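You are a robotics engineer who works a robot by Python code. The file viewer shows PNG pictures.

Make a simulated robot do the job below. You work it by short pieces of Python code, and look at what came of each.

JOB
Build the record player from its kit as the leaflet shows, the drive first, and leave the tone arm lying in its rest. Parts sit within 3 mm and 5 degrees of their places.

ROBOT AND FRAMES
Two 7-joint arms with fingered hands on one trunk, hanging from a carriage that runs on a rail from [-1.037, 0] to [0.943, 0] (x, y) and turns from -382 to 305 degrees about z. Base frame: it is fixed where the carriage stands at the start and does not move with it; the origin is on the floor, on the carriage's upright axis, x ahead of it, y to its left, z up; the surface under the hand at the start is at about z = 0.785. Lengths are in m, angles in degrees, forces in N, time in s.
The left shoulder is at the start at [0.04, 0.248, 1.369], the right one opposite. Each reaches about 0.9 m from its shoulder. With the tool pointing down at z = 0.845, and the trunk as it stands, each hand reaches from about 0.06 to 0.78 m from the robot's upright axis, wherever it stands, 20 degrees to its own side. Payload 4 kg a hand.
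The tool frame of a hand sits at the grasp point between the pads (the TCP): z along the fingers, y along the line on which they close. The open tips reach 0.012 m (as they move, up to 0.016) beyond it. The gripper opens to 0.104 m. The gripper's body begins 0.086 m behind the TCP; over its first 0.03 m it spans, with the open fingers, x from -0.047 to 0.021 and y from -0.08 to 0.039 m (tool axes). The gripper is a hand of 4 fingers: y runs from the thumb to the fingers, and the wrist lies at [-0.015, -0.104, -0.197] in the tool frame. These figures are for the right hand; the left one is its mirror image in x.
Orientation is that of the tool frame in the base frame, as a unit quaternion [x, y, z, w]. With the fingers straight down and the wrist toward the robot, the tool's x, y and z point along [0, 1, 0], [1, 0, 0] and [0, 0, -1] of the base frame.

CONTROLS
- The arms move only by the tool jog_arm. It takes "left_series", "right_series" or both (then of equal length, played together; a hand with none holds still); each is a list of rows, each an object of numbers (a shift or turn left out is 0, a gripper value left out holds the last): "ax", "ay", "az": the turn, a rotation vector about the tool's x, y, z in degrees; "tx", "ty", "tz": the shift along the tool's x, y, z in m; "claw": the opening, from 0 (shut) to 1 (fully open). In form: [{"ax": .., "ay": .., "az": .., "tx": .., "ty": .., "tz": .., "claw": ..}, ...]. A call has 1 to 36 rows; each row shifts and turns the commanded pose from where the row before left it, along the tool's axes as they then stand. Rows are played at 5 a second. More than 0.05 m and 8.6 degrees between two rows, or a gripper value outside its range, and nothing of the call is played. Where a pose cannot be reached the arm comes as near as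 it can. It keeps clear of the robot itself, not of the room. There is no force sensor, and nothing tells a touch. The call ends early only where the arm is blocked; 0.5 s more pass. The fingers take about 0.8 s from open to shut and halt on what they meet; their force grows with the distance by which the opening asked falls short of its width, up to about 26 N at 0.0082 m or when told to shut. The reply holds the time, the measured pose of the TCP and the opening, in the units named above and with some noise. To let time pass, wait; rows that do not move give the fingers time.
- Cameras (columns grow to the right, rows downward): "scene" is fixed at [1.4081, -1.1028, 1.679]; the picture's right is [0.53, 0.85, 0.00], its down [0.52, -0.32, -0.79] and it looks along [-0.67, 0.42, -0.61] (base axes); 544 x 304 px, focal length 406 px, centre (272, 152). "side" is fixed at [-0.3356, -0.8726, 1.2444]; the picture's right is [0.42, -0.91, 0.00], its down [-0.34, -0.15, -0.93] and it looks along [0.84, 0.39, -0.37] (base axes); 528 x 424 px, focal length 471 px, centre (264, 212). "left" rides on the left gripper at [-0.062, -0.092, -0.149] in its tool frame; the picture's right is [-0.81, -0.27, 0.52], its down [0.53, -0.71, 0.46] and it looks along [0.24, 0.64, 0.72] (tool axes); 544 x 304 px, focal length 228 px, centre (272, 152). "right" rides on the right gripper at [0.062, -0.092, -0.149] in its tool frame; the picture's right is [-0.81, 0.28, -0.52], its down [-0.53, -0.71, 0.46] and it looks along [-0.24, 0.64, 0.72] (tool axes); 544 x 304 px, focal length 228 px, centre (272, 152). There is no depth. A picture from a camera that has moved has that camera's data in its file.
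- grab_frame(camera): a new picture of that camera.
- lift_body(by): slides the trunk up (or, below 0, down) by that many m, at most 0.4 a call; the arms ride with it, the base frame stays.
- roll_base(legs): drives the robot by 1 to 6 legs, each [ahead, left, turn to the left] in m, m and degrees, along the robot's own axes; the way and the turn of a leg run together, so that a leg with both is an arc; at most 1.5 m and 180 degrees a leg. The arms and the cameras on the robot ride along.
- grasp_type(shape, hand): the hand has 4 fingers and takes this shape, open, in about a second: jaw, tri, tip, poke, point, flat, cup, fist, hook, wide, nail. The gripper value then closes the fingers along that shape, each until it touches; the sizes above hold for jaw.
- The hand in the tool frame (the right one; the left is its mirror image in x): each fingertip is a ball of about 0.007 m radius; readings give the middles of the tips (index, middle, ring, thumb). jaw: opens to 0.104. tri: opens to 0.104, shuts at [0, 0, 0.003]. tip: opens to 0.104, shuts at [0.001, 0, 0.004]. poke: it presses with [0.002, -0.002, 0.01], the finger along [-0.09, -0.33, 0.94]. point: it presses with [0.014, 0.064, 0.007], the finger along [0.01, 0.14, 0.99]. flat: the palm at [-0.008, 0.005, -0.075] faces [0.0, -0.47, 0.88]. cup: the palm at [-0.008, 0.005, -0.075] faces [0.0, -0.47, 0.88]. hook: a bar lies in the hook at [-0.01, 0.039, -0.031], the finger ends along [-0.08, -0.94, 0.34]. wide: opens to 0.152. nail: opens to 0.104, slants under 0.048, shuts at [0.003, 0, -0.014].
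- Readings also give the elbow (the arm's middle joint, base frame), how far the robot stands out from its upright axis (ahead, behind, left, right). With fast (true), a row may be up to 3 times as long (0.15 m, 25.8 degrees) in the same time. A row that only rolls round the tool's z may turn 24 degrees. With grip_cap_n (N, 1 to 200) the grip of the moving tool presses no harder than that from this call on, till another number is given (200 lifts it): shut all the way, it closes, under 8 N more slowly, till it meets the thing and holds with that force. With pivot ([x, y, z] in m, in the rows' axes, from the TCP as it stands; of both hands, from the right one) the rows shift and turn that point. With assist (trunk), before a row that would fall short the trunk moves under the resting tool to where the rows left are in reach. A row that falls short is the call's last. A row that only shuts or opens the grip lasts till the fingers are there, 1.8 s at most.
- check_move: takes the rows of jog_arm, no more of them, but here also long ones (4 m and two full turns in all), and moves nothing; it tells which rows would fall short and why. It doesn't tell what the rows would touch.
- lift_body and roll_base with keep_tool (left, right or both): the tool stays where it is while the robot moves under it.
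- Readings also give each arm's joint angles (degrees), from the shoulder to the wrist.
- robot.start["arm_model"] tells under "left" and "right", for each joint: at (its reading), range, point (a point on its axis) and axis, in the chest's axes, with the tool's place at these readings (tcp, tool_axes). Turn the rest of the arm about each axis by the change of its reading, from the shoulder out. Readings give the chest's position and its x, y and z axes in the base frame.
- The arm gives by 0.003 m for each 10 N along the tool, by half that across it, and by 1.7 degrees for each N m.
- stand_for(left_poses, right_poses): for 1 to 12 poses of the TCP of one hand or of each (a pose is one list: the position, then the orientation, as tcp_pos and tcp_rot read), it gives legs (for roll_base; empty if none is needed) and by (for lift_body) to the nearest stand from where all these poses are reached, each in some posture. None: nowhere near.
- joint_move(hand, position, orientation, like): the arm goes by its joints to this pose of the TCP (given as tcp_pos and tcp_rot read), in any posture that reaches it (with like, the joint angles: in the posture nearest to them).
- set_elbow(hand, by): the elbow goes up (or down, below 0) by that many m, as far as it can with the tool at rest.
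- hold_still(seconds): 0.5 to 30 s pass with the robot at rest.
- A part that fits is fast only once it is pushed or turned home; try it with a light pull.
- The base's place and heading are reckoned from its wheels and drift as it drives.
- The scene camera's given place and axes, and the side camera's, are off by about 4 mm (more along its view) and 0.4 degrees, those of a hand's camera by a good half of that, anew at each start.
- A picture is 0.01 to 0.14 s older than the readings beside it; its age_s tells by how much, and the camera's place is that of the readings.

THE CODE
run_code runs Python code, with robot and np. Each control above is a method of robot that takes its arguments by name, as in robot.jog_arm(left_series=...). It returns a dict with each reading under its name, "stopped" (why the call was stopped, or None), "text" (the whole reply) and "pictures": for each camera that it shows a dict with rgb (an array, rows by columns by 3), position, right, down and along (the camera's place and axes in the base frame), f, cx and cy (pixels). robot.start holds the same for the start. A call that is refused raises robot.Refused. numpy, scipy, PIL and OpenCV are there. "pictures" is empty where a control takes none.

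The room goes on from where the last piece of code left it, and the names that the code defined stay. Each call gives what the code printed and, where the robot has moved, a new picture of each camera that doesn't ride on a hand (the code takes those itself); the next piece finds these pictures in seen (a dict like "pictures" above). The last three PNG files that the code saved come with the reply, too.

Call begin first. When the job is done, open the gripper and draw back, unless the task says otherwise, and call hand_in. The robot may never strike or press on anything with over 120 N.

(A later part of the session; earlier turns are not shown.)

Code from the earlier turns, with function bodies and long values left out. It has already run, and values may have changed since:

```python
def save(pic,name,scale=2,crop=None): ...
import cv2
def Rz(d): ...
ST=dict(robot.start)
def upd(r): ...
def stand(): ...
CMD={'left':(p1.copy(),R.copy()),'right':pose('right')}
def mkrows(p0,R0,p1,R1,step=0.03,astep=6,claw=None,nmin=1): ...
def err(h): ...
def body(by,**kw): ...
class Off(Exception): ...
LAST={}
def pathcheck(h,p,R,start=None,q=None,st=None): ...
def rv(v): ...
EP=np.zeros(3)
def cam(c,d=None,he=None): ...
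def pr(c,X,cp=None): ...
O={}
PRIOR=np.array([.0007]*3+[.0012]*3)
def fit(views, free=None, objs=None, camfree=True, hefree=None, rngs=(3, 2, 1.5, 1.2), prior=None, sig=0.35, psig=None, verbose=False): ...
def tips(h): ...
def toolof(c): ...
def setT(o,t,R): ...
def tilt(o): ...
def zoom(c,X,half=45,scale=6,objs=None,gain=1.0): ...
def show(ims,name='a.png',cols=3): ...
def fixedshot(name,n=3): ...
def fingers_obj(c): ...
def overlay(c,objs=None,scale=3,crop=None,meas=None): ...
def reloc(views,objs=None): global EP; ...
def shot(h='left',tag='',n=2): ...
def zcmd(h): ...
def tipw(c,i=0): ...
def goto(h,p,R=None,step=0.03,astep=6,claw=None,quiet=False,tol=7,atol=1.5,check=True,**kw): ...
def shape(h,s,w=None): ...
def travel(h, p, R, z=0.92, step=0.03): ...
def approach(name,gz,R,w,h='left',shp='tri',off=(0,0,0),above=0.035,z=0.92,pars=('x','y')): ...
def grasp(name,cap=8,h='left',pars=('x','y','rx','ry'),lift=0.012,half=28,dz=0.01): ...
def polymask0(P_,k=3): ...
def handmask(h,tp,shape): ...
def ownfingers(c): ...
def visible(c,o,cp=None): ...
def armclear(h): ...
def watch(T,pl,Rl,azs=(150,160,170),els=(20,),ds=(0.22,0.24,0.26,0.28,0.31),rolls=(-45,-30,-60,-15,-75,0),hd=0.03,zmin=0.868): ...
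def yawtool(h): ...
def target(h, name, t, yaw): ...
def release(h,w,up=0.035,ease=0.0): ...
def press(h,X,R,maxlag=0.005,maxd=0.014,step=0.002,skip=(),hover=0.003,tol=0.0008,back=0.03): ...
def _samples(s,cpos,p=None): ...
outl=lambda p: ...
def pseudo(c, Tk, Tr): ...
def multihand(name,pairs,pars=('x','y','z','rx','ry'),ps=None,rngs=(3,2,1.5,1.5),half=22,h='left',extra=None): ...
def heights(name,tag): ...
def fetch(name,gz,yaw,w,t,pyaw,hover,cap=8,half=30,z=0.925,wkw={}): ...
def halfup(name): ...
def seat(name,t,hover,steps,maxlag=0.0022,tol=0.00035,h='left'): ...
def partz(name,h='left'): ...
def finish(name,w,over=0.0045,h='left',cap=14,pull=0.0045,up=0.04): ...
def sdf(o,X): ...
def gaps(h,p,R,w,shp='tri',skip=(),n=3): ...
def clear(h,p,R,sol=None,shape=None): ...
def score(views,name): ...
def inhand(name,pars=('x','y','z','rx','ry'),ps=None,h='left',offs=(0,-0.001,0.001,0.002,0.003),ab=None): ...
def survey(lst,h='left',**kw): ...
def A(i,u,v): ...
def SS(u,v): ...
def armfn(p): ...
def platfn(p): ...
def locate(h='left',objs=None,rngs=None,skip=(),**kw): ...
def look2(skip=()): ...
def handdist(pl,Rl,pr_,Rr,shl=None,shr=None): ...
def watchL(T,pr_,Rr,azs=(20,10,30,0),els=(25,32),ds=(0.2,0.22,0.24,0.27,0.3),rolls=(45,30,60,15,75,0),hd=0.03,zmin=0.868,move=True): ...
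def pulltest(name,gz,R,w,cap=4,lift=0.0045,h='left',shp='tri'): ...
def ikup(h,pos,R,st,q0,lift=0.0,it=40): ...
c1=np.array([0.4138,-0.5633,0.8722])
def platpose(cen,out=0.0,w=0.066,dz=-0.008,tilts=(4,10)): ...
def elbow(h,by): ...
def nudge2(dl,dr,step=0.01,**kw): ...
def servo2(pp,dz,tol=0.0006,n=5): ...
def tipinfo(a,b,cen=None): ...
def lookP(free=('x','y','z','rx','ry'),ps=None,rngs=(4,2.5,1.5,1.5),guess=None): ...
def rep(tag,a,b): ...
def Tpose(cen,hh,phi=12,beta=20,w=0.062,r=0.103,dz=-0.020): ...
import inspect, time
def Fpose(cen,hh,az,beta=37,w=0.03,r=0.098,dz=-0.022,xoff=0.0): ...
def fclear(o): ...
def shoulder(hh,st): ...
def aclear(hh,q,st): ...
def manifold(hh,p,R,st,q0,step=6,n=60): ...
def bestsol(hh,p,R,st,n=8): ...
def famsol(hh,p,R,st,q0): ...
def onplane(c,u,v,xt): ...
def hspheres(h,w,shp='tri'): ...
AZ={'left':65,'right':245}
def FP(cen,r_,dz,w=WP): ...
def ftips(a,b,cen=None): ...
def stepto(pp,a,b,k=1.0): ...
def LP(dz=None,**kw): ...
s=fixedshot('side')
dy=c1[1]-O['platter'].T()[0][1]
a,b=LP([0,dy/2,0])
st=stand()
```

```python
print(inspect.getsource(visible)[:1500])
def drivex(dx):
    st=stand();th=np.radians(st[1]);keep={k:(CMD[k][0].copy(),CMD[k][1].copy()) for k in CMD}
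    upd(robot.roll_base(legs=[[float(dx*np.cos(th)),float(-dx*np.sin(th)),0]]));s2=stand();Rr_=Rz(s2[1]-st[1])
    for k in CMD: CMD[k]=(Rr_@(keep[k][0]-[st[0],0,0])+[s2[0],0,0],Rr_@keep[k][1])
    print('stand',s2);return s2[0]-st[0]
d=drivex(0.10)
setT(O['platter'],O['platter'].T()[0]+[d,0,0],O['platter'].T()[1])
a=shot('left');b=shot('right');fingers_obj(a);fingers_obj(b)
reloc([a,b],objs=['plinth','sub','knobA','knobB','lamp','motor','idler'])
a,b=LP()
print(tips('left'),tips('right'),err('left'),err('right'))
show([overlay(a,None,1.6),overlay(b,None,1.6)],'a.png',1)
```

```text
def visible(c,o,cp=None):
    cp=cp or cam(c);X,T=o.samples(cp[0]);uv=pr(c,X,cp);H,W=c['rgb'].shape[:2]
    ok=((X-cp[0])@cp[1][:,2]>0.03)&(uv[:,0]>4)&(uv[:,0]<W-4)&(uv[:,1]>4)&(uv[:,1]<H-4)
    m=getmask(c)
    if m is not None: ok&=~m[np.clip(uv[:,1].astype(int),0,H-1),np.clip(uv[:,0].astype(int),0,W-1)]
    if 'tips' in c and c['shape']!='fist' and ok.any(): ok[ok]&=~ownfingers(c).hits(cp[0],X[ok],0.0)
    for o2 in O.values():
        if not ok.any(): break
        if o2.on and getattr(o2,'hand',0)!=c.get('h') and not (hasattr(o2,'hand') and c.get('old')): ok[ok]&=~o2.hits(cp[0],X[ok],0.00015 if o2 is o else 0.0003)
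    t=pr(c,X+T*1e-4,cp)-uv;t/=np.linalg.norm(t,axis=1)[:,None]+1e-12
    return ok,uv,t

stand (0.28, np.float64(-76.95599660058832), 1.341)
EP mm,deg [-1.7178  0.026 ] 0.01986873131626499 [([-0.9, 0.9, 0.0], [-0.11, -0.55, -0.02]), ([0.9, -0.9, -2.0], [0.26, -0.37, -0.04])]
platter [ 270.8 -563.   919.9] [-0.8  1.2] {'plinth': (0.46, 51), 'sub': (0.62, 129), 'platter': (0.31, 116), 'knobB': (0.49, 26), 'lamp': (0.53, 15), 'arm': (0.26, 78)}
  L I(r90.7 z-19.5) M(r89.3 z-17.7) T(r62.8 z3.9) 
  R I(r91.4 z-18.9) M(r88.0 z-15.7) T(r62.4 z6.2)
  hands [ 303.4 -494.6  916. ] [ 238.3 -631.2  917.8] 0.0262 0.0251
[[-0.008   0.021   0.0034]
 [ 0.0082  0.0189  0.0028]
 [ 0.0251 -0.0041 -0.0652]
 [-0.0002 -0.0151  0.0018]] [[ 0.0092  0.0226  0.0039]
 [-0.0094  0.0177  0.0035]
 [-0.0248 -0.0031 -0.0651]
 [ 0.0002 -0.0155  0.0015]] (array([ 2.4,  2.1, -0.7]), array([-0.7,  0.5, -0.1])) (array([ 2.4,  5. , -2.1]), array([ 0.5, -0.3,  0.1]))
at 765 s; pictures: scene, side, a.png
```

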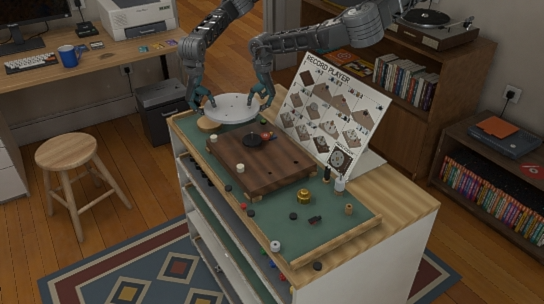

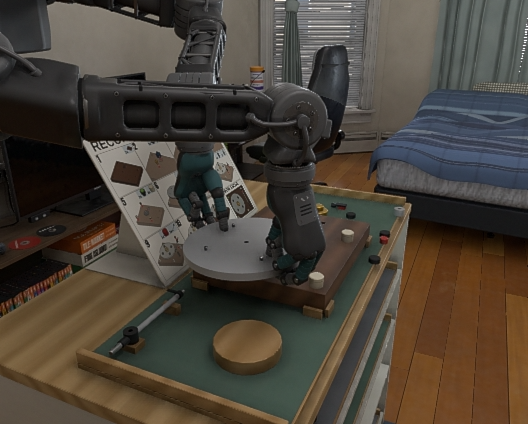

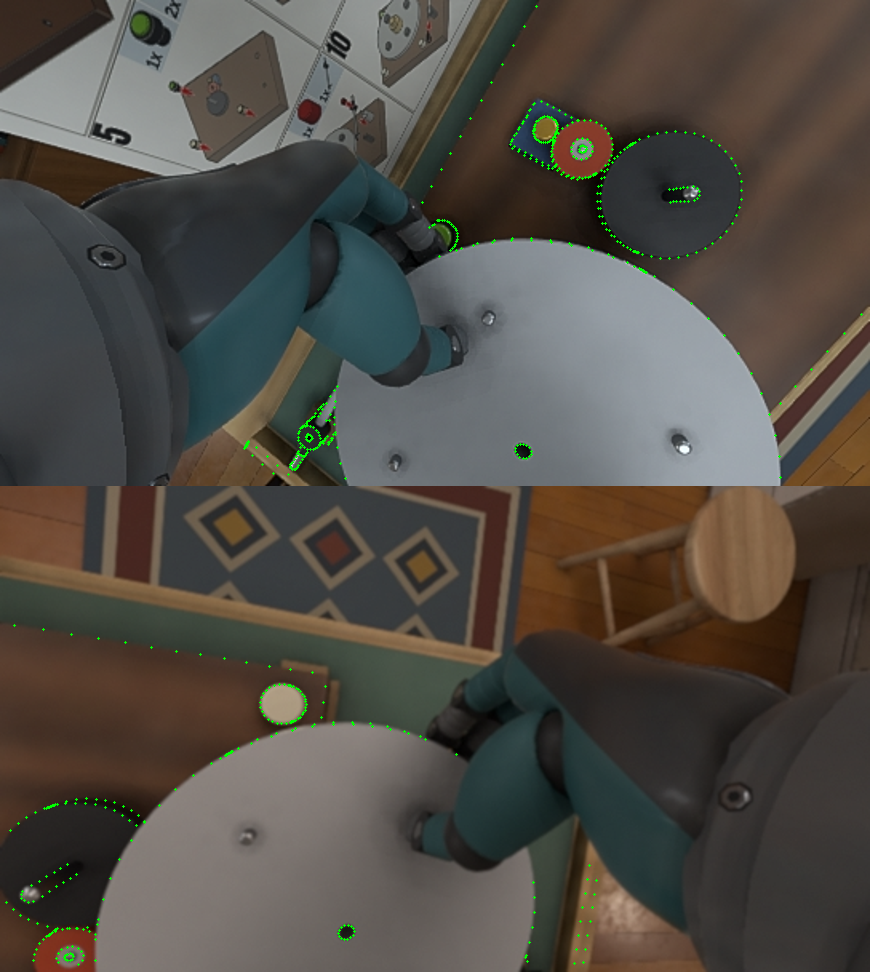

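```python
print(PRIOR,np.round(a['d']*1000,1),np.round(b['d']*1000,1))
STAT=['plinth','sub','knobA','knobB','lamp','motor','idler','pulley','arm','weight','padA','padB','padC','cap','post','rest']
def reloc2(objs):
    global EP
    for rep_ in range(2):
        a=shot('left');b=shot('right');fingers_obj(a);fingers_obj(b);ds=[]
        for c in(a,b):
            c['prior']=np.array([.004]*3+[.002]*3);f=fit([c],objs=objs,rngs=(5,3,2,1.3,1.2));ds.append(c['d']);print(c['h'],np.round(c['d'][:3]*1000,1),np.round(np.degrees(c['d'][3:]),2),f)
        EP=EP+np.r_[(ds[0][:2]+ds[1][:2])/2,0]
    print('EP',EP[:2]*1000,np.degrees(EP[2]));return a,b
a,b=reloc2(STAT)
ROBJ=STAT
a,b=LP();print(np.round(a['d']*1000,1),np.round(b['d']*1000,1))
show([overlay(a,None,1.6),overlay(b,None,1.6)],'a.png',1)
```

```text
[0.0007 0.0007 0.0007 0.0012 0.0012 0.0012] [ 0.7  0.   0.3  1.  -2.6  0.7] [ 1.7  0.4 -0.6 -0.7 -1.2 -2.1]
left [0.7 0.5 0.3] [-0.01 -0.14  0.06] {'plinth': (0.46, 38), 'sub': (0.56, 91), 'lamp': (0.41, 14), 'motor': (0.49, 21), 'idler': (0.32, 75), 'pulley': (0.56, 39), 'arm': (0.27, 77)}
right [ 2.  -0.3 -0.9] [ 0.11 -0.07 -0.07] {'plinth': (0.4, 12), 'sub': (0.49, 31), 'knobB': (0.32, 21), 'idler': (0.3, 18)}
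left [-0.6  0.4  0.3] [-0.01 -0.14  0.06] {'plinth': (0.47, 37), 'sub': (0.54, 88), 'lamp': (0.41, 14), 'motor': (0.52, 22), 'idler': (0.32, 75), 'pulley': (0.55, 39), 'arm': (0.27, 77)}
right [ 0.6 -0.4 -0.9] [ 0.1  -0.07 -0.08] {'plinth': (0.4, 12), 'sub': (0.48, 31), 'knobB': (0.35, 22), 'idler': (0.35, 19)}
EP [-0.3181  0.1223] 0.01986873131626499
platter [ 271.  -563.   919.9] [-0.8  1.2] {'plinth': (0.47, 52), 'sub': (0.6, 126), 'knobB': (0.51, 26), 'lamp': (0.5, 16), 'motor': (0.54, 23), 'idler': (0.35, 95), 'pulley': (0.61, 43), 'arm': (0.3, 78), 'platter': (0.32, 116)}
  L I(r90.7 z-19.6) M(r89.3 z-17.8) T(r62.8 z3.9) 
  R I(r91.5 z-18.9) M(r88.0 z-15.7) T(r62.4 z6.3)
  hands [ 303.6 -494.5  916. ] [ 238.4 -631.1  917.9] 0.0262 0.0251
[-0.5  0.2  0.2  0.3 -1.9  1.1] [ 0.4  0.4 -0.5 -0.6 -1.  -2.6]
at 765 s; pictures: a.png
```

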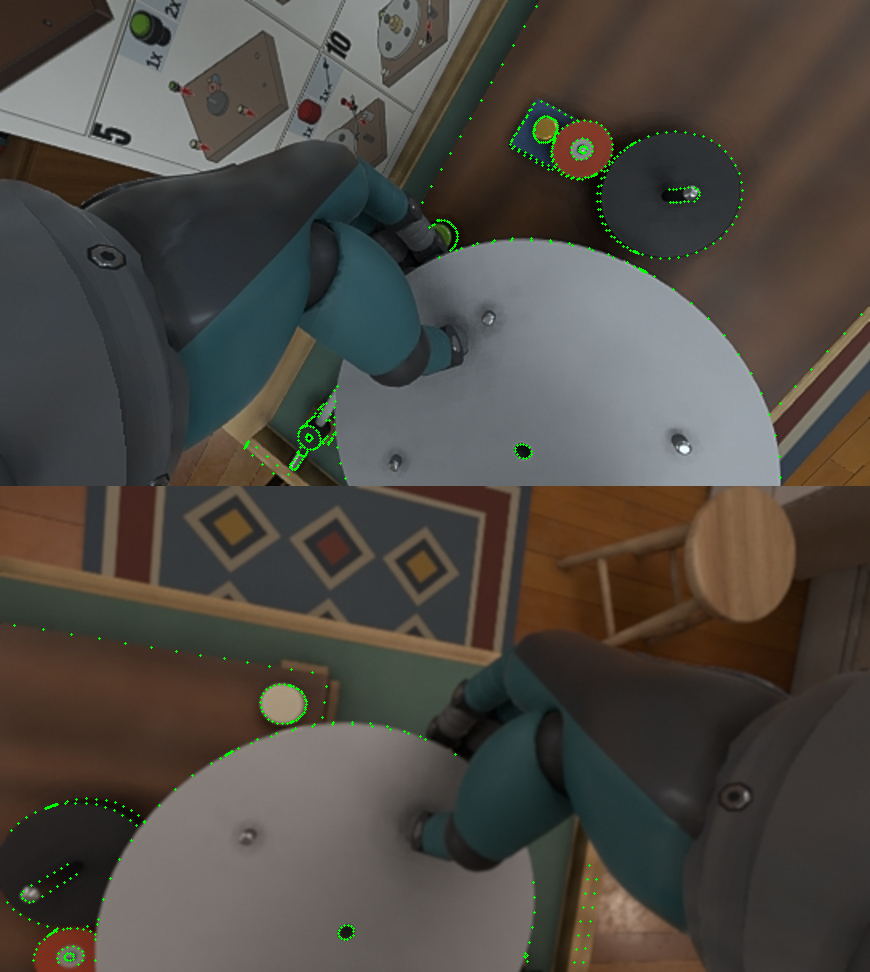

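```python
print(O['sub'].p)
keep=dict(O['sub'].p)
a=shot('left',n=4);b=shot('right',n=4);fingers_obj(a);fingers_obj(b)
r=fit([a,b],{'sub':['x','y'],'platter':['x','y','z','rx','ry']},objs=STAT,rngs=(2.5,1.5,1.2,1.2),verbose=True);print(r)
X=O['sub'].T()[0]
show([zoom(a,X+[0,0,0.01],55,7,None,1.5),zoom(b,X+[0,0,0.01],55,7,None,1.5)],'a.png',2)
show([zoom(a,[0.40,-0.44,0.839],55,7,None,1.5),zoom(a,[0.40,-0.69,0.839],55,7,None,1.5)],'b.png',2)
```

```text
{'x': np.float64(0.4138037249108624), 'y': np.float64(-0.5633892318218701), 'z': np.float64(0.8601931700614932), 'rx': np.float64(0.0036171259305323375), 'ry': np.float64(-0.014815373450467918), 'rz': 0.0, 'r0': np.float64(0.0036152602210792906), 'h0': np.float64(0.03698916714385602), 'r': np.float64(0.03482563717702173), 'h': np.float64(0.008768013675792774), 'r2': np.float64(0.0034036307130157336), 'h2': np.float64(0.03034040679865523)}
sub (0.6, 122) x=414.0(0.1) y=-563.2(0.1)
platter (0.28, 114) x=271.1(0.1) y=-562.9(0.1) z=919.9(0.1) rx=-0.0(0.2) ry=0.1(0.1)
{'plinth': (0.43, 50), 'sub': (0.6, 122), 'knobB': (0.38, 22), 'lamp': (0.52, 16), 'motor': (0.54, 23), 'idler': (0.23, 88), 'pulley': (0.52, 39), 'arm': (0.28, 78), 'platter': (0.28, 114)}
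at 765 s; pictures: a.png, b.png
```

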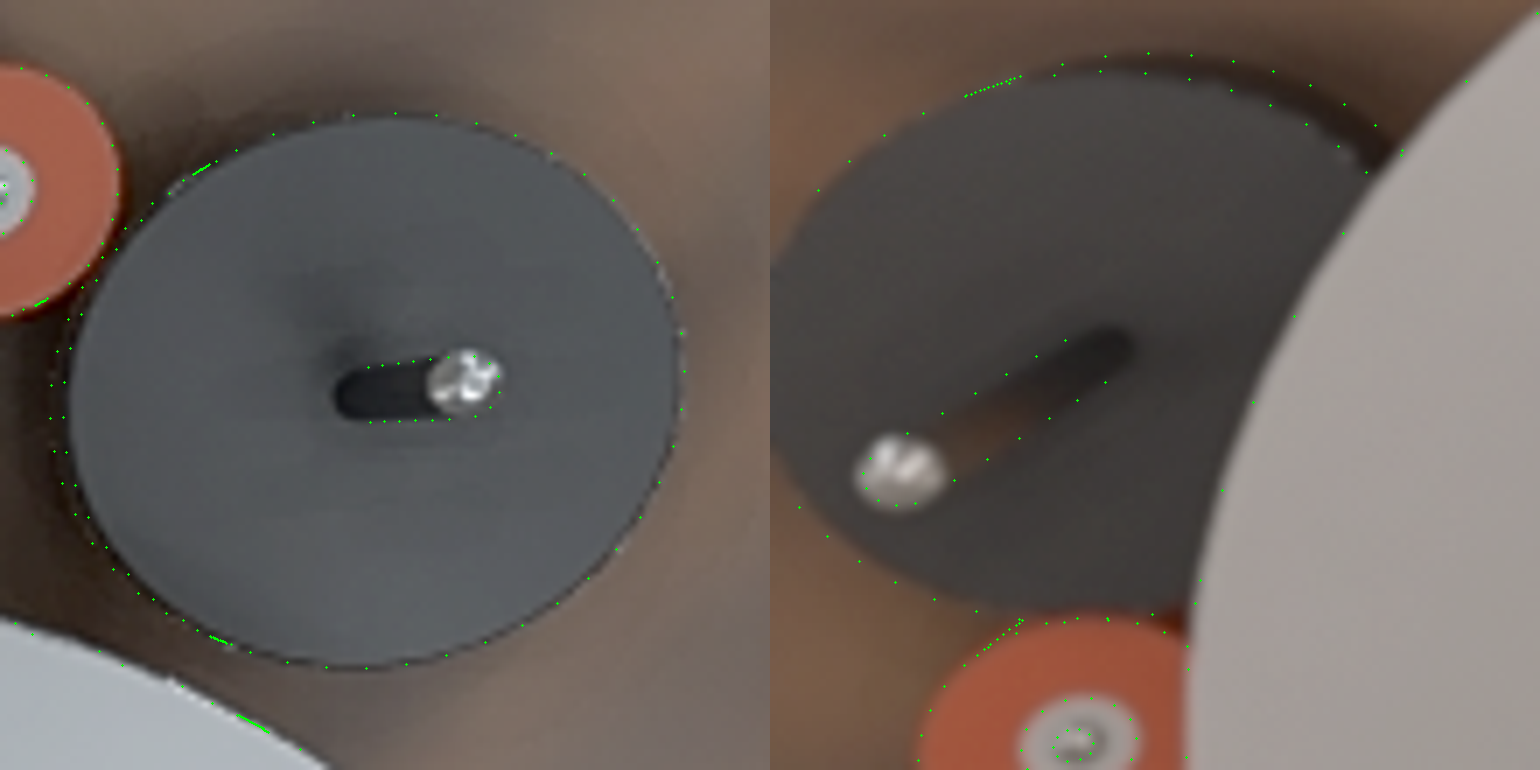

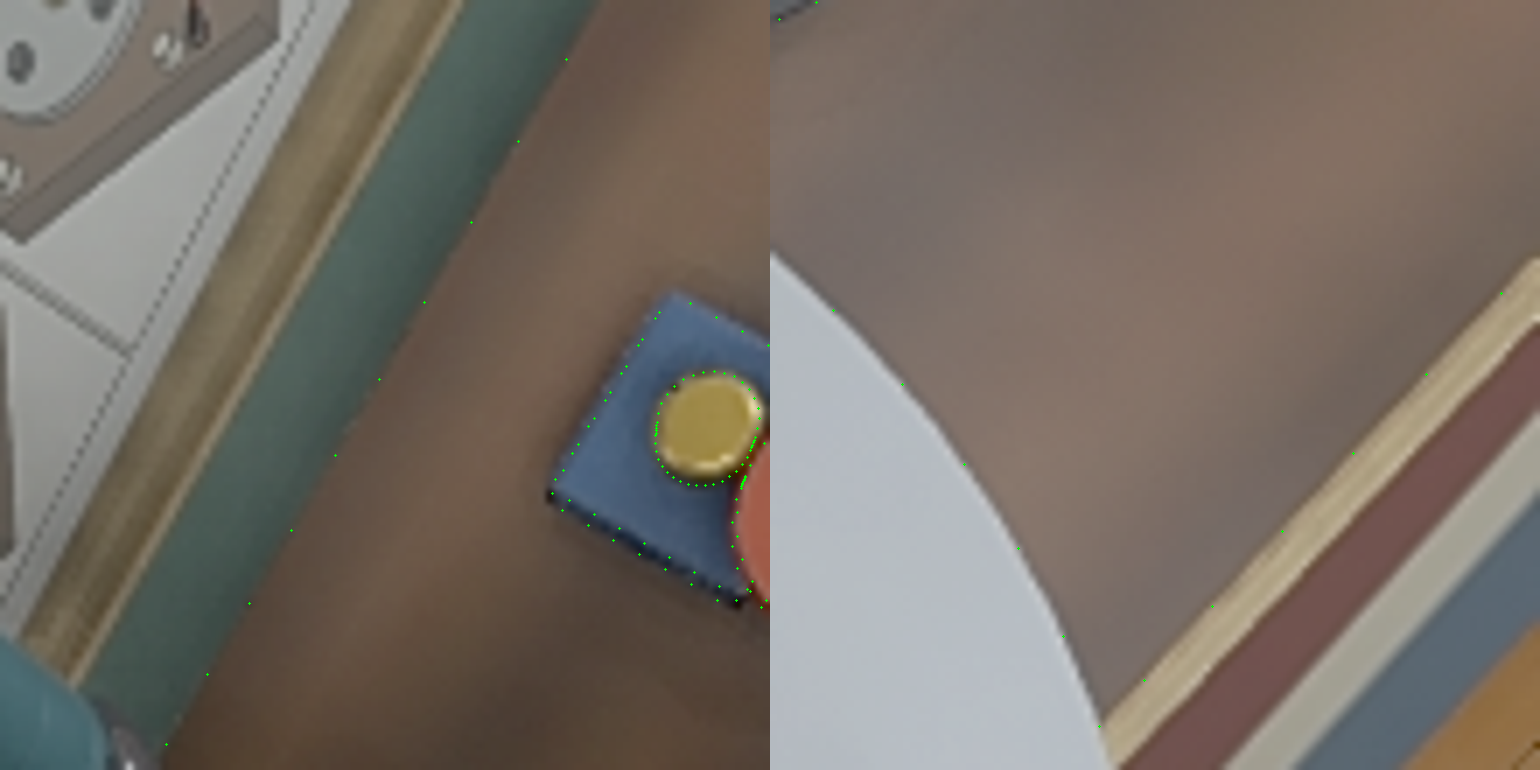

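```python
def unzoom(c,X,half,scale,u,v):
    uu=pr(c,X);H,W=c['rgb'].shape[:2];x0=int(np.clip(uu[0]-half,0,W-2*half));y0=int(np.clip(uu[1]-half,0,H-2*half));return np.array([x0+(u+0.5)/scale,y0+(v+0.5)/scale])
def tri2(obs):
    A=np.zeros((3,3));B=np.zeros(3);rays=[]
    for c,u in obs:
        p,R=cam(c);d=R@np.array([(u[0]-c['cx'])/c['f'],(u[1]-c['cy'])/c['f'],1]);d/=np.linalg.norm(d);M=np.eye(3)-np.outer(d,d);A+=M;B+=M@p;rays.append((M,p))
    X=np.linalg.solve(A,B);return X,[round(float(np.linalg.norm(M@(X-p))*1000),2) for M,p in rays]
Xc=X+[0,0,0.01]
SP,res=tri2([(a,unzoom(a,Xc,55,7,465,381)),(b,unzoom(b,Xc,55,7,898-770,472))]);print(np.round(SP*1000,2),res)
d=drivex(0.4137-O['platter'].T()[0][0])
setT(O['platter'],O['platter'].T()[0]+[d,0,0],O['platter'].T()[1])
a,b=reloc2(STAT)
a,b=LP();print(np.round(a['d']*1000,1),np.round(b['d']*1000,1))
show([overlay(a,None,1.6),overlay(b,None,1.6)],'a.png',1)
```

```text
[ 414.32 -563.25  890.03] [0.04, 0.04]
stand (0.4199, np.float64(-77.16728985422618), 1.3415)
left [0.3 0.4 0.9] [-0.   -0.09  0.05] {'plinth': (0.18, 67), 'knobA': (0.36, 39), 'lamp': (0.34, 7), 'arm': (0.45, 62), 'weight': (0.22, 21), 'padC': (0.17, 25)}
right [2.  0.7 0.9] [-0.14  0.12 -0.17] {'plinth': (0.23, 24), 'knobA': (0.29, 23), 'arm': (0.72, 3), 'padC': (0.41, 25), 'cap': (0.31, 18)}
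left [-0.9 -0.1  0.9] [-0.   -0.09  0.05] {'plinth': (0.17, 67), 'knobA': (0.37, 39), 'lamp': (0.34, 7), 'arm': (0.45, 62), 'weight': (0.22, 21), 'padC': (0.17, 25)}
right [0.8 0.1 0.9] [-0.14  0.11 -0.18] {'plinth': (0.23, 25), 'knobA': (0.28, 23), 'arm': (0.75, 3), 'padC': (0.44, 25), 'cap': (0.31, 18)}
EP [0.8405 0.6929] 0.01986873131626499
platter [ 408.6 -563.   920.1] [-0.9  1.5] {'plinth': (0.2, 93), 'knobA': (0.37, 63), 'lamp': (0.32, 6), 'arm': (0.5, 68), 'weight': (0.29, 22), 'padC': (0.35, 51), 'cap': (0.37, 19), 'platter': (0.33, 117)}
  L I(r90.3 z-20.6) M(r88.8 z-18.7) T(r62.7 z3.9) 
  R I(r91.5 z-18.7) M(r87.7 z-16.2) T(r62.3 z6.4)
  hands [ 441.6 -494.9  916.1] [ 376.  -631.1  918.3] 0.0259 0.025
[-0.7 -0.1  0.9 -0.2 -1.3  0.8] [ 0.5 -0.2  0.7 -1.6  0.7 -2.3]
at 767 s; pictures: scene, side, a.png
```

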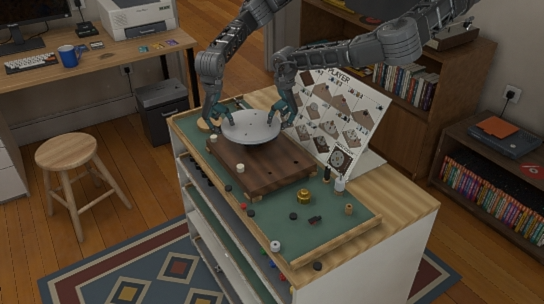

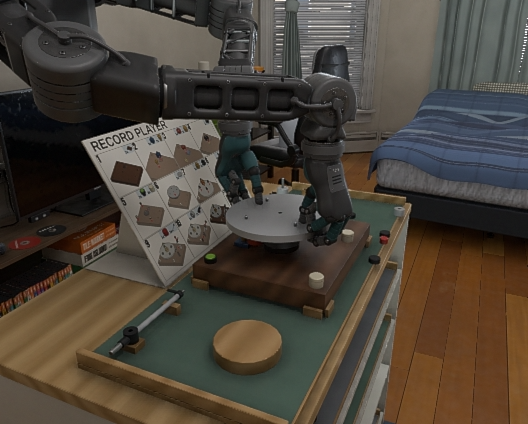

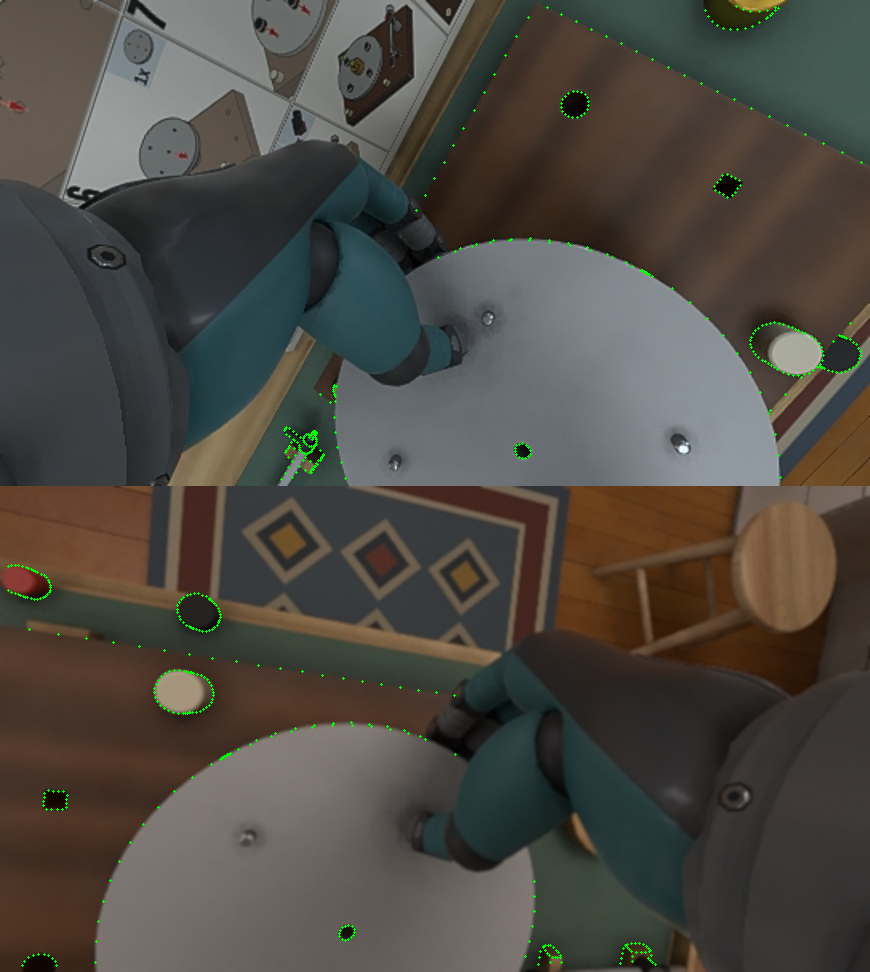

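```python
def rigid2(d,rot=(0,0,0),cen=None,step=0.004,extra=None):
    cen=O['platter'].T()[0] if cen is None else cen;Q=rv(np.array(rot,float));tg={}
    for k in AZ: tg[k]=(cen+Q@(CMD[k][0]-cen)+np.array(d,float)+(np.array(extra[k]) if extra else 0),Q@CMD[k][1])
    n=int(max(1,np.ceil(max(np.linalg.norm(tg[k][0]-CMD[k][0]) for k in AZ)/step)))
    rows={k:mkrows(*CMD[k],*tg[k],1,6,nmin=n) for k in AZ}
    t=robot.check_move(left_series=rows['left'],right_series=rows['right'])['text']
    if not t.startswith('every row is in reach'): raise Off(t)
    r=upd(robot.jog_arm(left_series=rows['left'],right_series=rows['right']));CMD.update(tg)
    p,R=O['platter'].T();setT(O['platter'],p+np.array(d,float),Q@R)
    if r['stopped']: raise Off(r['stopped'])
ROBJ=['plinth','knobA','knobB','lamp','weight','padC','cap','padB']
SPX=np.array([0.4142,-0.5633])
n_=O['platter'].T()[1][:,2];p=O['platter'].T()[0]
rigid2(np.r_[SPX-p[:2],0],np.array([n_[1],-n_[0],0])*0.85);a,b=LP()
body(-0.011);a,b=LP(-0.011)
```

```text
platter [ 414.3 -563.1  920.6] [-0.3  0.2] {'plinth': (0.31, 95), 'knobA': (0.36, 65), 'lamp': (0.21, 6), 'weight': (0.43, 25), 'padC': (0.42, 50), 'cap': (0.35, 20), 'platter': (0.32, 116)}
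  L I(r91.6 z-19.1) M(r88.8 z-17.0) T(r62.3 z5.0) 
  R I(r90.9 z-20.2) M(r87.2 z-17.3) T(r62.2 z5.5)
  hands [ 447.  -495.2  917.9] [ 381.9 -631.   917.7] 0.026 0.025
platter [ 414.3 -563.3  910. ] [-0.2  0.4] {'plinth': (0.31, 90), 'knobA': (0.29, 64), 'lamp': (0.23, 17), 'weight': (0.14, 18), 'padC': (0.4, 37), 'cap': (0.21, 14), 'platter': (0.32, 116)}
  L I(r91.6 z-19.2) M(r88.7 z-17.1) T(r62.3 z4.9) 
  R I(r91.0 z-20.0) M(r87.4 z-17.1) T(r62.3 z5.6)
  hands [ 447.1 -495.4  907.2] [ 381.8 -631.2  907.2] 0.026 0.0247
at 769 s; pictures: scene, side
```

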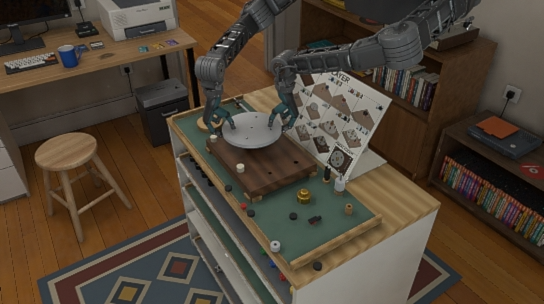

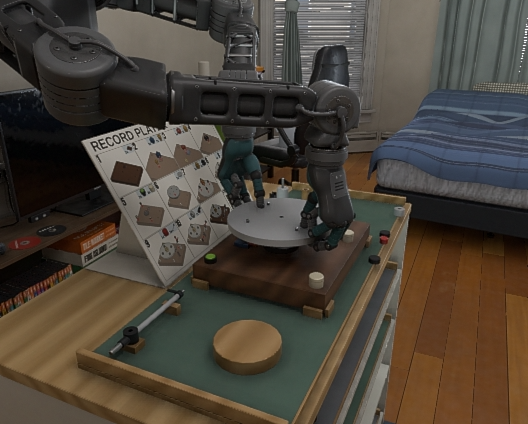

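```python
def LPs(dz):
    z0=O['platter'].T()[0][2];a,b=lookP(guess=O['platter'].T()[0]+[0,0,dz]);p=O['platter'].T()[0]
    print('platter',np.round(p*1000,1),tilt('platter'),'moved %.1f'%((p[2]-z0)*1000),'chest-plat %.1f'%((ST['chest position'][2]-p[2])*1000),'w',ST['left_width'],ST['right_width']);return a,b,p[2]-z0
base=ST['chest position'][2]-O['platter'].T()[0][2];print(base)
for i in range(5):
    body(-0.004);a,b,m=LPs(-0.004)
    if base-(ST['chest position'][2]-O['platter'].T()[0][2])>0.002: print('lag');break
X=O['platter'].T()[0]
show([zoom(a,X,30,10,[],1.3),zoom(b,X,30,10,[],1.3)],'a.png',2)
```

```text
0.42312838451290424
platter [ 414.4 -563.   905.5] [-0.1  0.2] moved -4.5 chest-plat 422.1 w 0.026 0.0252
platter [ 414.  -563.1  901.7] [-0.1  0. ] moved -3.8 chest-plat 421.6 w 0.026 0.0252
platter [ 413.7 -563.4  897.7] [-0.1  0.2] moved -4.0 chest-plat 421.1 w 0.026 0.0249
lag
at 771 s; pictures: scene, side, a.png
```

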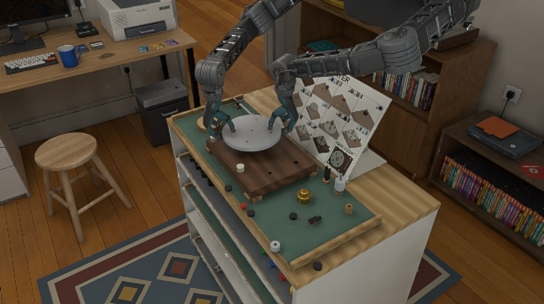

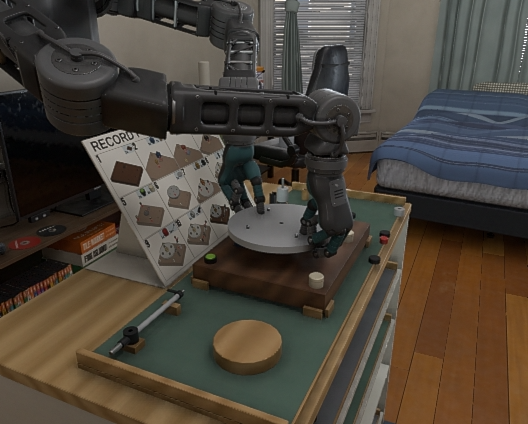

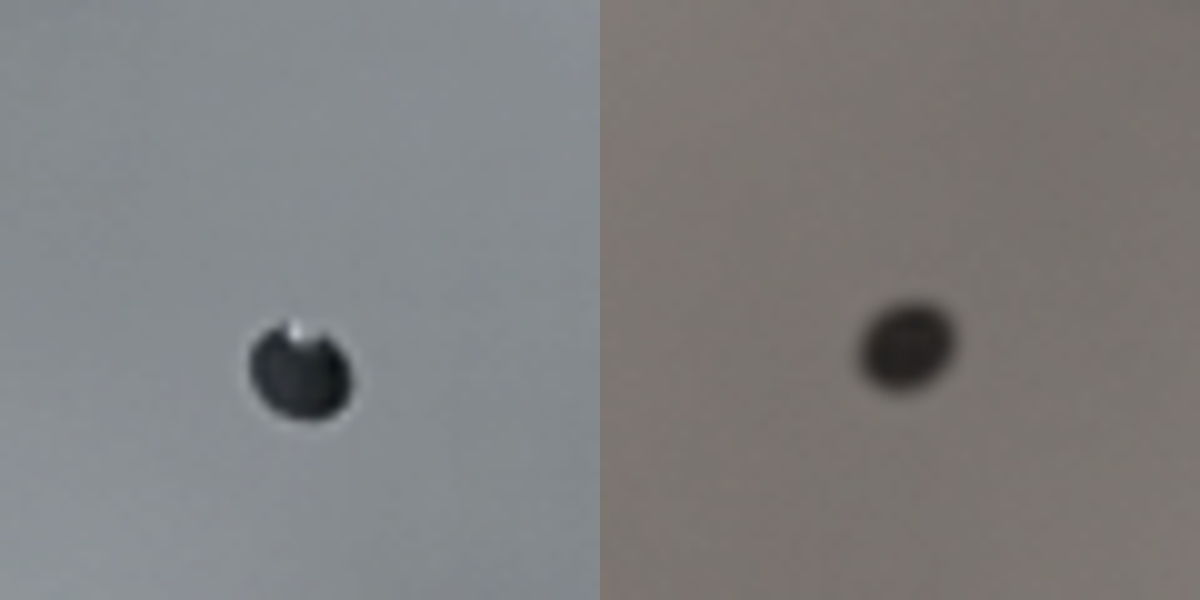

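```python
for dz in(-0.005,-0.005,-0.006,-0.006):
    body(dz);a,b,m=LPs(dz)
    if m-dz>0.0015: print('lag');break
ftips(a,b);print(armclear('left'),armclear('right'))
X=O['platter'].T()[0]
show([overlay(a,None,1.6),overlay(b,None,1.6)],'a.png',1)
s=fixedshot('side');save(s,'b.png',5,crop=(180,150,400,310))
```

```text
platter [ 413.9 -563.5  892.6] [-0.2 -0.1] moved -5.2 chest-plat 420.1 w 0.026 0.0249
platter [ 414.3 -563.2  887.3] [-0.2  0.1] moved -5.2 chest-plat 421.6 w 0.026 0.025
platter [ 414.4 -563.4  881.5] [-0.1 -0.1] moved -5.8 chest-plat 422.0 w 0.026 0.025
platter [ 414.1 -563.3  875.2] [-0.1  0.1] moved -6.3 chest-plat 423.5 w 0.026 0.025
  L I(r91.5 z-19.0) M(r88.6 z-16.9) T(r62.1 z5.1) 
  R I(r90.3 z-20.3) M(r87.5 z-15.9) T(r62.2 z5.7)
0.091 0.107
at 775 s; pictures: scene, side, a.png, b.png
```

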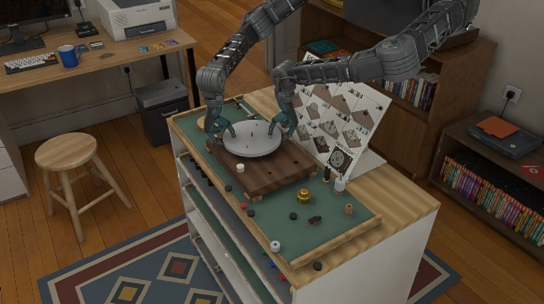

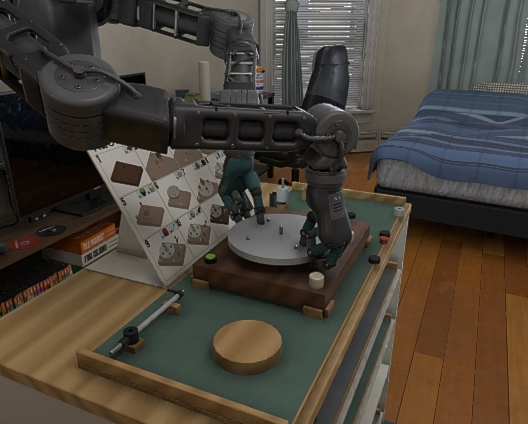

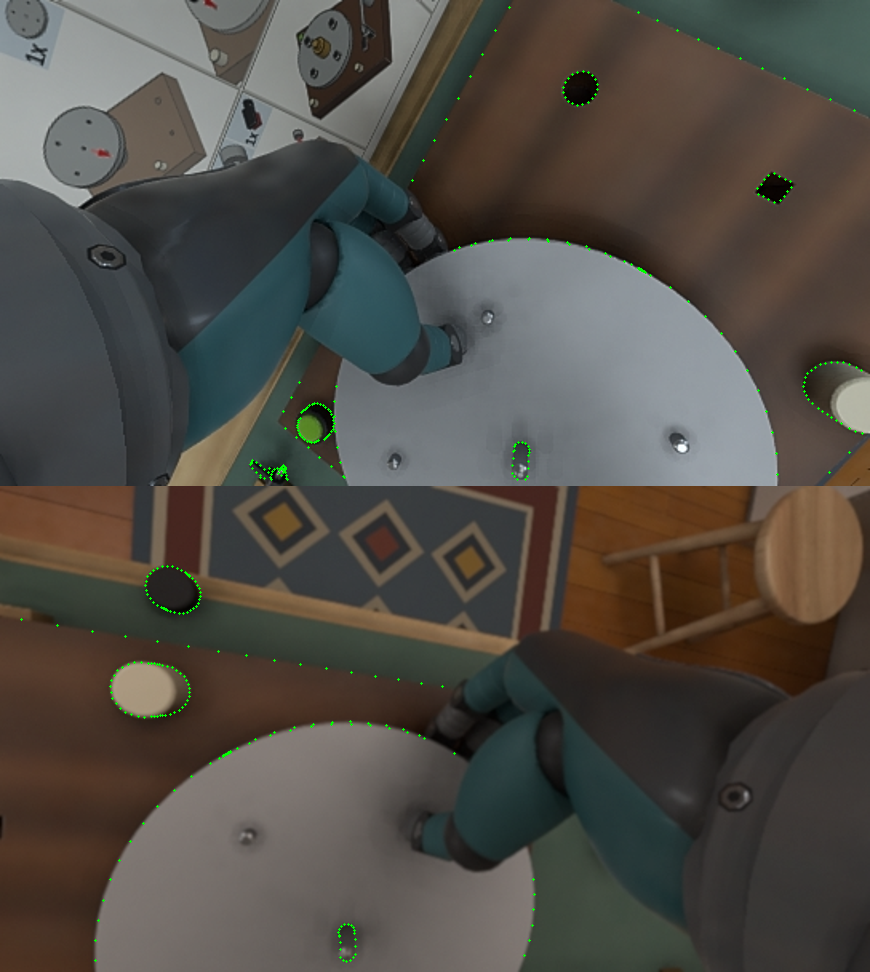

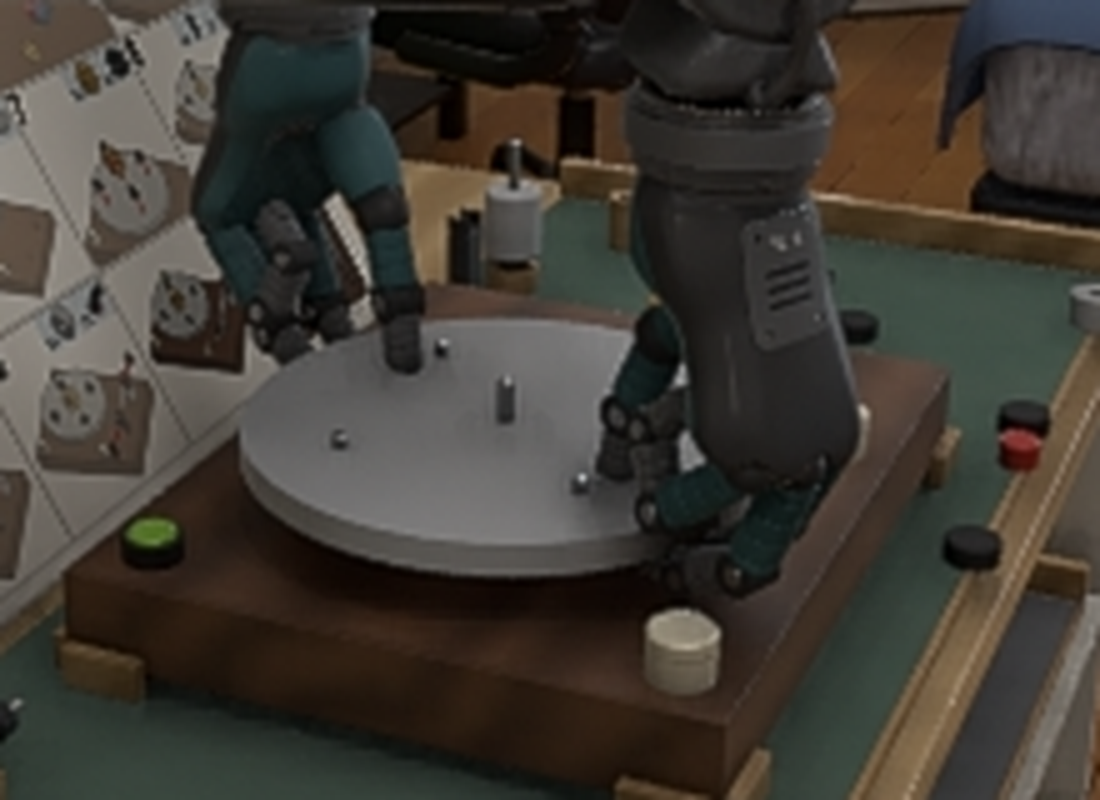

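```python
for dz in(-0.003,-0.002,-0.002):
    body(dz);a,b,m=LPs(max(dz,0.8722-O['platter'].T()[0][2]));ftips(a,b);print('   hands z',round(toolof(a)[0][2]*1000,1),round(toolof(b)[0][2]*1000,1))
print(O['platter'].p)
def studpos(k,yaw=0):
    p,R=O['platter'].T();an=np.radians(45+90*k+yaw);return p+0.066*np.array([np.cos(an),np.sin(an),0])
def mark(c,X,pts,half=16,scale=12,gain=1.2):
    im=zoom(c,X,half,scale,[],gain);u=pr(c,X);H,W=c['rgb'].shape[:2];x0=int(np.clip(u[0]-half,0,W-2*half));y0=int(np.clip(u[1]-half,0,H-2*half))
    for P in pts:
        v=(pr(c,P)-[x0,y0])*scale-0.5;cv2.circle(im,(int(v[0]),int(v[1])),2,(255,0,0),-1)
    return im
ring=lambda X,r,n=12:[X+r*np.array([np.cos(t),np.sin(t),0]) for t in np.linspace(0,2*np.pi,n,endpoint=False)]
show([mark(a,studpos(k),ring(studpos(k),0.003)+[studpos(k)+[0,0,0.005]]) for k in(0,1,3)],'a.png',3)
```

```text
platter [ 414.2 -563.1  872.7] [0.1 0.4] moved -2.5 chest-plat 421.6 w 0.026 0.025
  L I(r91.6 z-19.0) M(r88.7 z-16.9) T(r62.2 z5.1) 
  R I(r90.6 z-20.4) M(r89.1 z-15.6) T(r62.5 z5.7)
   hands z 870.1 870.0
platter [ 414.5 -563.3  872.6] [0.2 0.2] moved -0.1 chest-plat 418.5 w 0.0261 0.0246
  L I(r90.5 z-18.8) M(r88.7 z-17.1) T(r62.2 z5.0) 
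  R I(r90.9 z-20.6) M(r88.2 z-16.1) T(r62.7 z5.5)
   hands z 869.8 869.6
platter [ 414.3 -563.4  872.6] [0.2 0.2] moved 0.0 chest-plat 418.7 w 0.0275 0.0267
  L I(r91.1 z-18.8) M(r88.7 z-17.7) T(r62.3 z4.4) 
  R I(r90.3 z-18.9) M(r88.3 z-16.8) T(r61.8 z5.3)
   hands z 869.2 868.8
{'x': np.float64(0.41434424940512055), 'y': np.float64(-0.5634107990249788), 'z': np.float64(0.8725696782860107), 'rx': np.float64(-0.00039869521713025005), 'ry': np.float64(-0.0011071280298658348), 'rz': 0.0, 'r': np.float64(0.09991573583316019), 't': np.float64(0.011962887982638535), 'rh': np.float64(0.0036296547058430706), 'R': np.float64(0.06591414987253089), 'pr': 0.003, 'ph': 0.004}
at 777 s; pictures: scene, side, a.png
```

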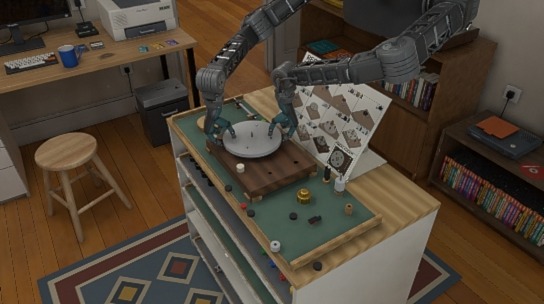

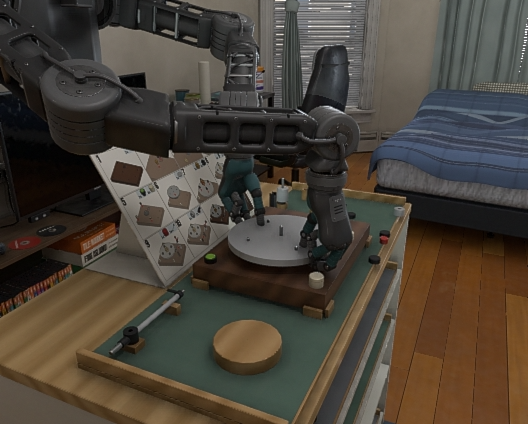

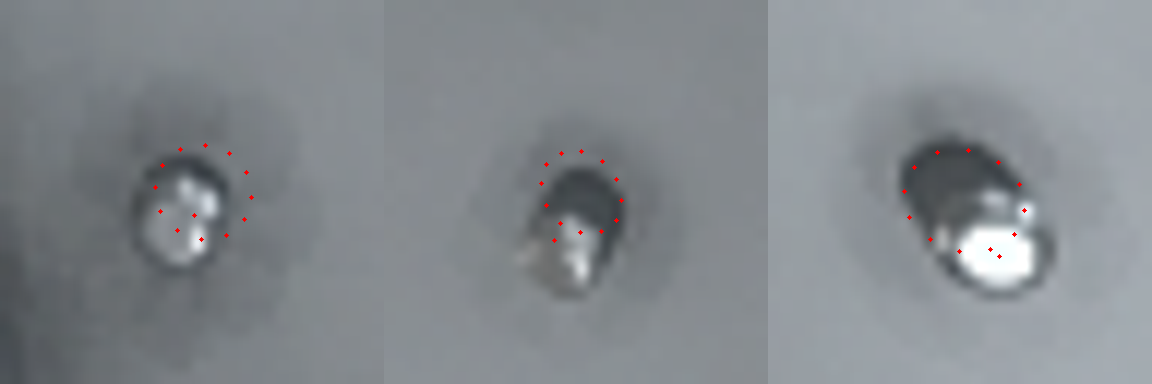

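```python
body(-0.003);a,b,m=LPs(0);ftips(a,b);print('   hands z',round(toolof(a)[0][2]*1000,1),round(toolof(b)[0][2]*1000,1))
body(0.006);a,b,m=LPs(0);ftips(a,b);print('   hands z',round(toolof(a)[0][2]*1000,1),round(toolof(b)[0][2]*1000,1))
upd(robot.jog_arm(left_series=[{'claw':0.037/0.104},{}],right_series=[{'claw':0.037/0.104},{}]))
a,b,m=LPs(0);ftips(a,b);print(tips('left'),tips('right'))
```

```text
platter [ 414.4 -563.7  872.6] [ 0.3 -0. ] moved -0.0 chest-plat 414.7 w 0.028 0.0262
  L I(r91.2 z-19.1) M(r88.3 z-17.1) T(r60.8 z5.2) 
  R I(r90.3 z-19.0) M(r88.8 z-17.5) T(r61.8 z5.1)
   hands z 869.0 868.2
platter [ 414.3 -563.   872.6] [0.1 0.5] moved 0.1 chest-plat 418.4 w 0.0277 0.0253
  L I(r91.2 z-18.9) M(r88.2 z-16.9) T(r60.7 z5.3) 
  R I(r89.0 z-19.6) M(r87.5 z-16.7) T(r62.3 z5.7)
   hands z 869.2 869.6
platter [ 414.6 -563.3  872.6] [0.4 0.1] moved -0.0 chest-plat 418.6 w 0.0363 0.0355
  L I(r92.5 z-21.6) M(r90.8 z-18.5) T(r56.7 z8.4) 
  R I(r92.5 z-22.9) M(r93.2 z-23.3) T(r53.5 z9.8)
[[-0.0088  0.0252  0.0041]
 [ 0.0084  0.0224  0.0028]
 [ 0.0251 -0.0041 -0.0652]
 [ 0.0002 -0.0209  0.0011]] [[ 0.0094  0.0251  0.0045]
 [-0.0071  0.0262  0.0045]
 [-0.0249 -0.0068 -0.056 ]
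 [-0.001  -0.0253  0.0024]]
at 780 s; pictures: scene, side
```

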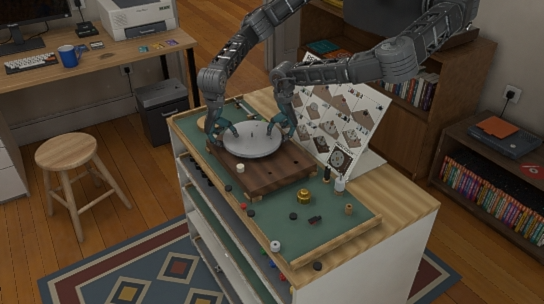

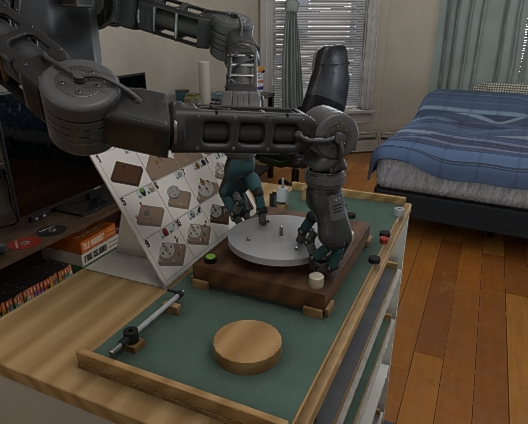

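```python
upd(robot.jog_arm(left_series=[{'claw':0.041/0.104},{}]))
a,b,m=LPs(0);ftips(a,b)
c1=O['platter'].T()[0].copy()
def stepP(r_,dz):
    global a,b
    pp=FP(c1,r_,dz);nudge2(*[(pp[hh][0]-toolof(c)[0]) for hh,c in(('left',a),('right',b))],step=0.005);a,b,m=LPs(0);ftips(a,b)
stepP(0.099,-0.0222);stepP(0.106,-0.0215);stepP(0.113,-0.016);stepP(0.114,0.012)
body(0.06)
a,b,m=LPs(0)
show([overlay(a,None,1.6),overlay(b,None,1.6)],'a.png',1)
```

```text
platter [ 414.7 -563.1  872.5] [0.5 0.4] moved -0.1 chest-plat 418.7 w 0.0403 0.0355
  L I(r94.5 z-23.4) M(r94.5 z-22.7) T(r49.8 z11.4) 
  R I(r92.9 z-22.9) M(r93.6 z-23.2) T(r53.9 z9.8)
platter [ 414.7 -563.1  872.6] [0.6 0.5] moved 0.1 chest-plat 418.6 w 0.0403 0.0355
  L I(r100.9 z-23.5) M(r101.0 z-22.8) T(r56.3 z11.3) 
  R I(r98.3 z-21.8) M(r99.0 z-22.2) T(r59.3 z10.9)
platter [ 414.8 -562.9  872.7] [0.9 0.8] moved 0.1 chest-plat 418.5 w 0.0403 0.0355
  L I(r107.6 z-22.1) M(r108.1 z-21.5) T(r63.2 z12.7) 
  R I(r105.2 z-20.8) M(r106.0 z-21.1) T(r66.3 z12.0)
platter [ 414.6 -563.   872.7] [0.3 0.3] moved -0.1 chest-plat 418.5 w 0.0403 0.0355
  L I(r114.1 z-17.3) M(r114.2 z-16.7) T(r69.5 z17.5) 
  R I(r110.4 z-16.7) M(r111.0 z-17.1) T(r71.5 z16.1)
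platter [ 414.7 -563.   872.6] [ 0.2 -0. ] moved -0.1 chest-plat 418.8 w 0.0403 0.0355
  L I(r115.7 z9.8) M(r116.0 z10.5) T(r71.2 z44.5) 
  R I(r112.8 z11.4) M(r113.7 z11.0) T(r74.0 z44.1)
platter [ 414.9 -563.1  872.8] [ 0.4 -0.2] moved 0.2 chest-plat 478.1 w 0.0403 0.0355
at 786 s; pictures: scene, side, a.png
```

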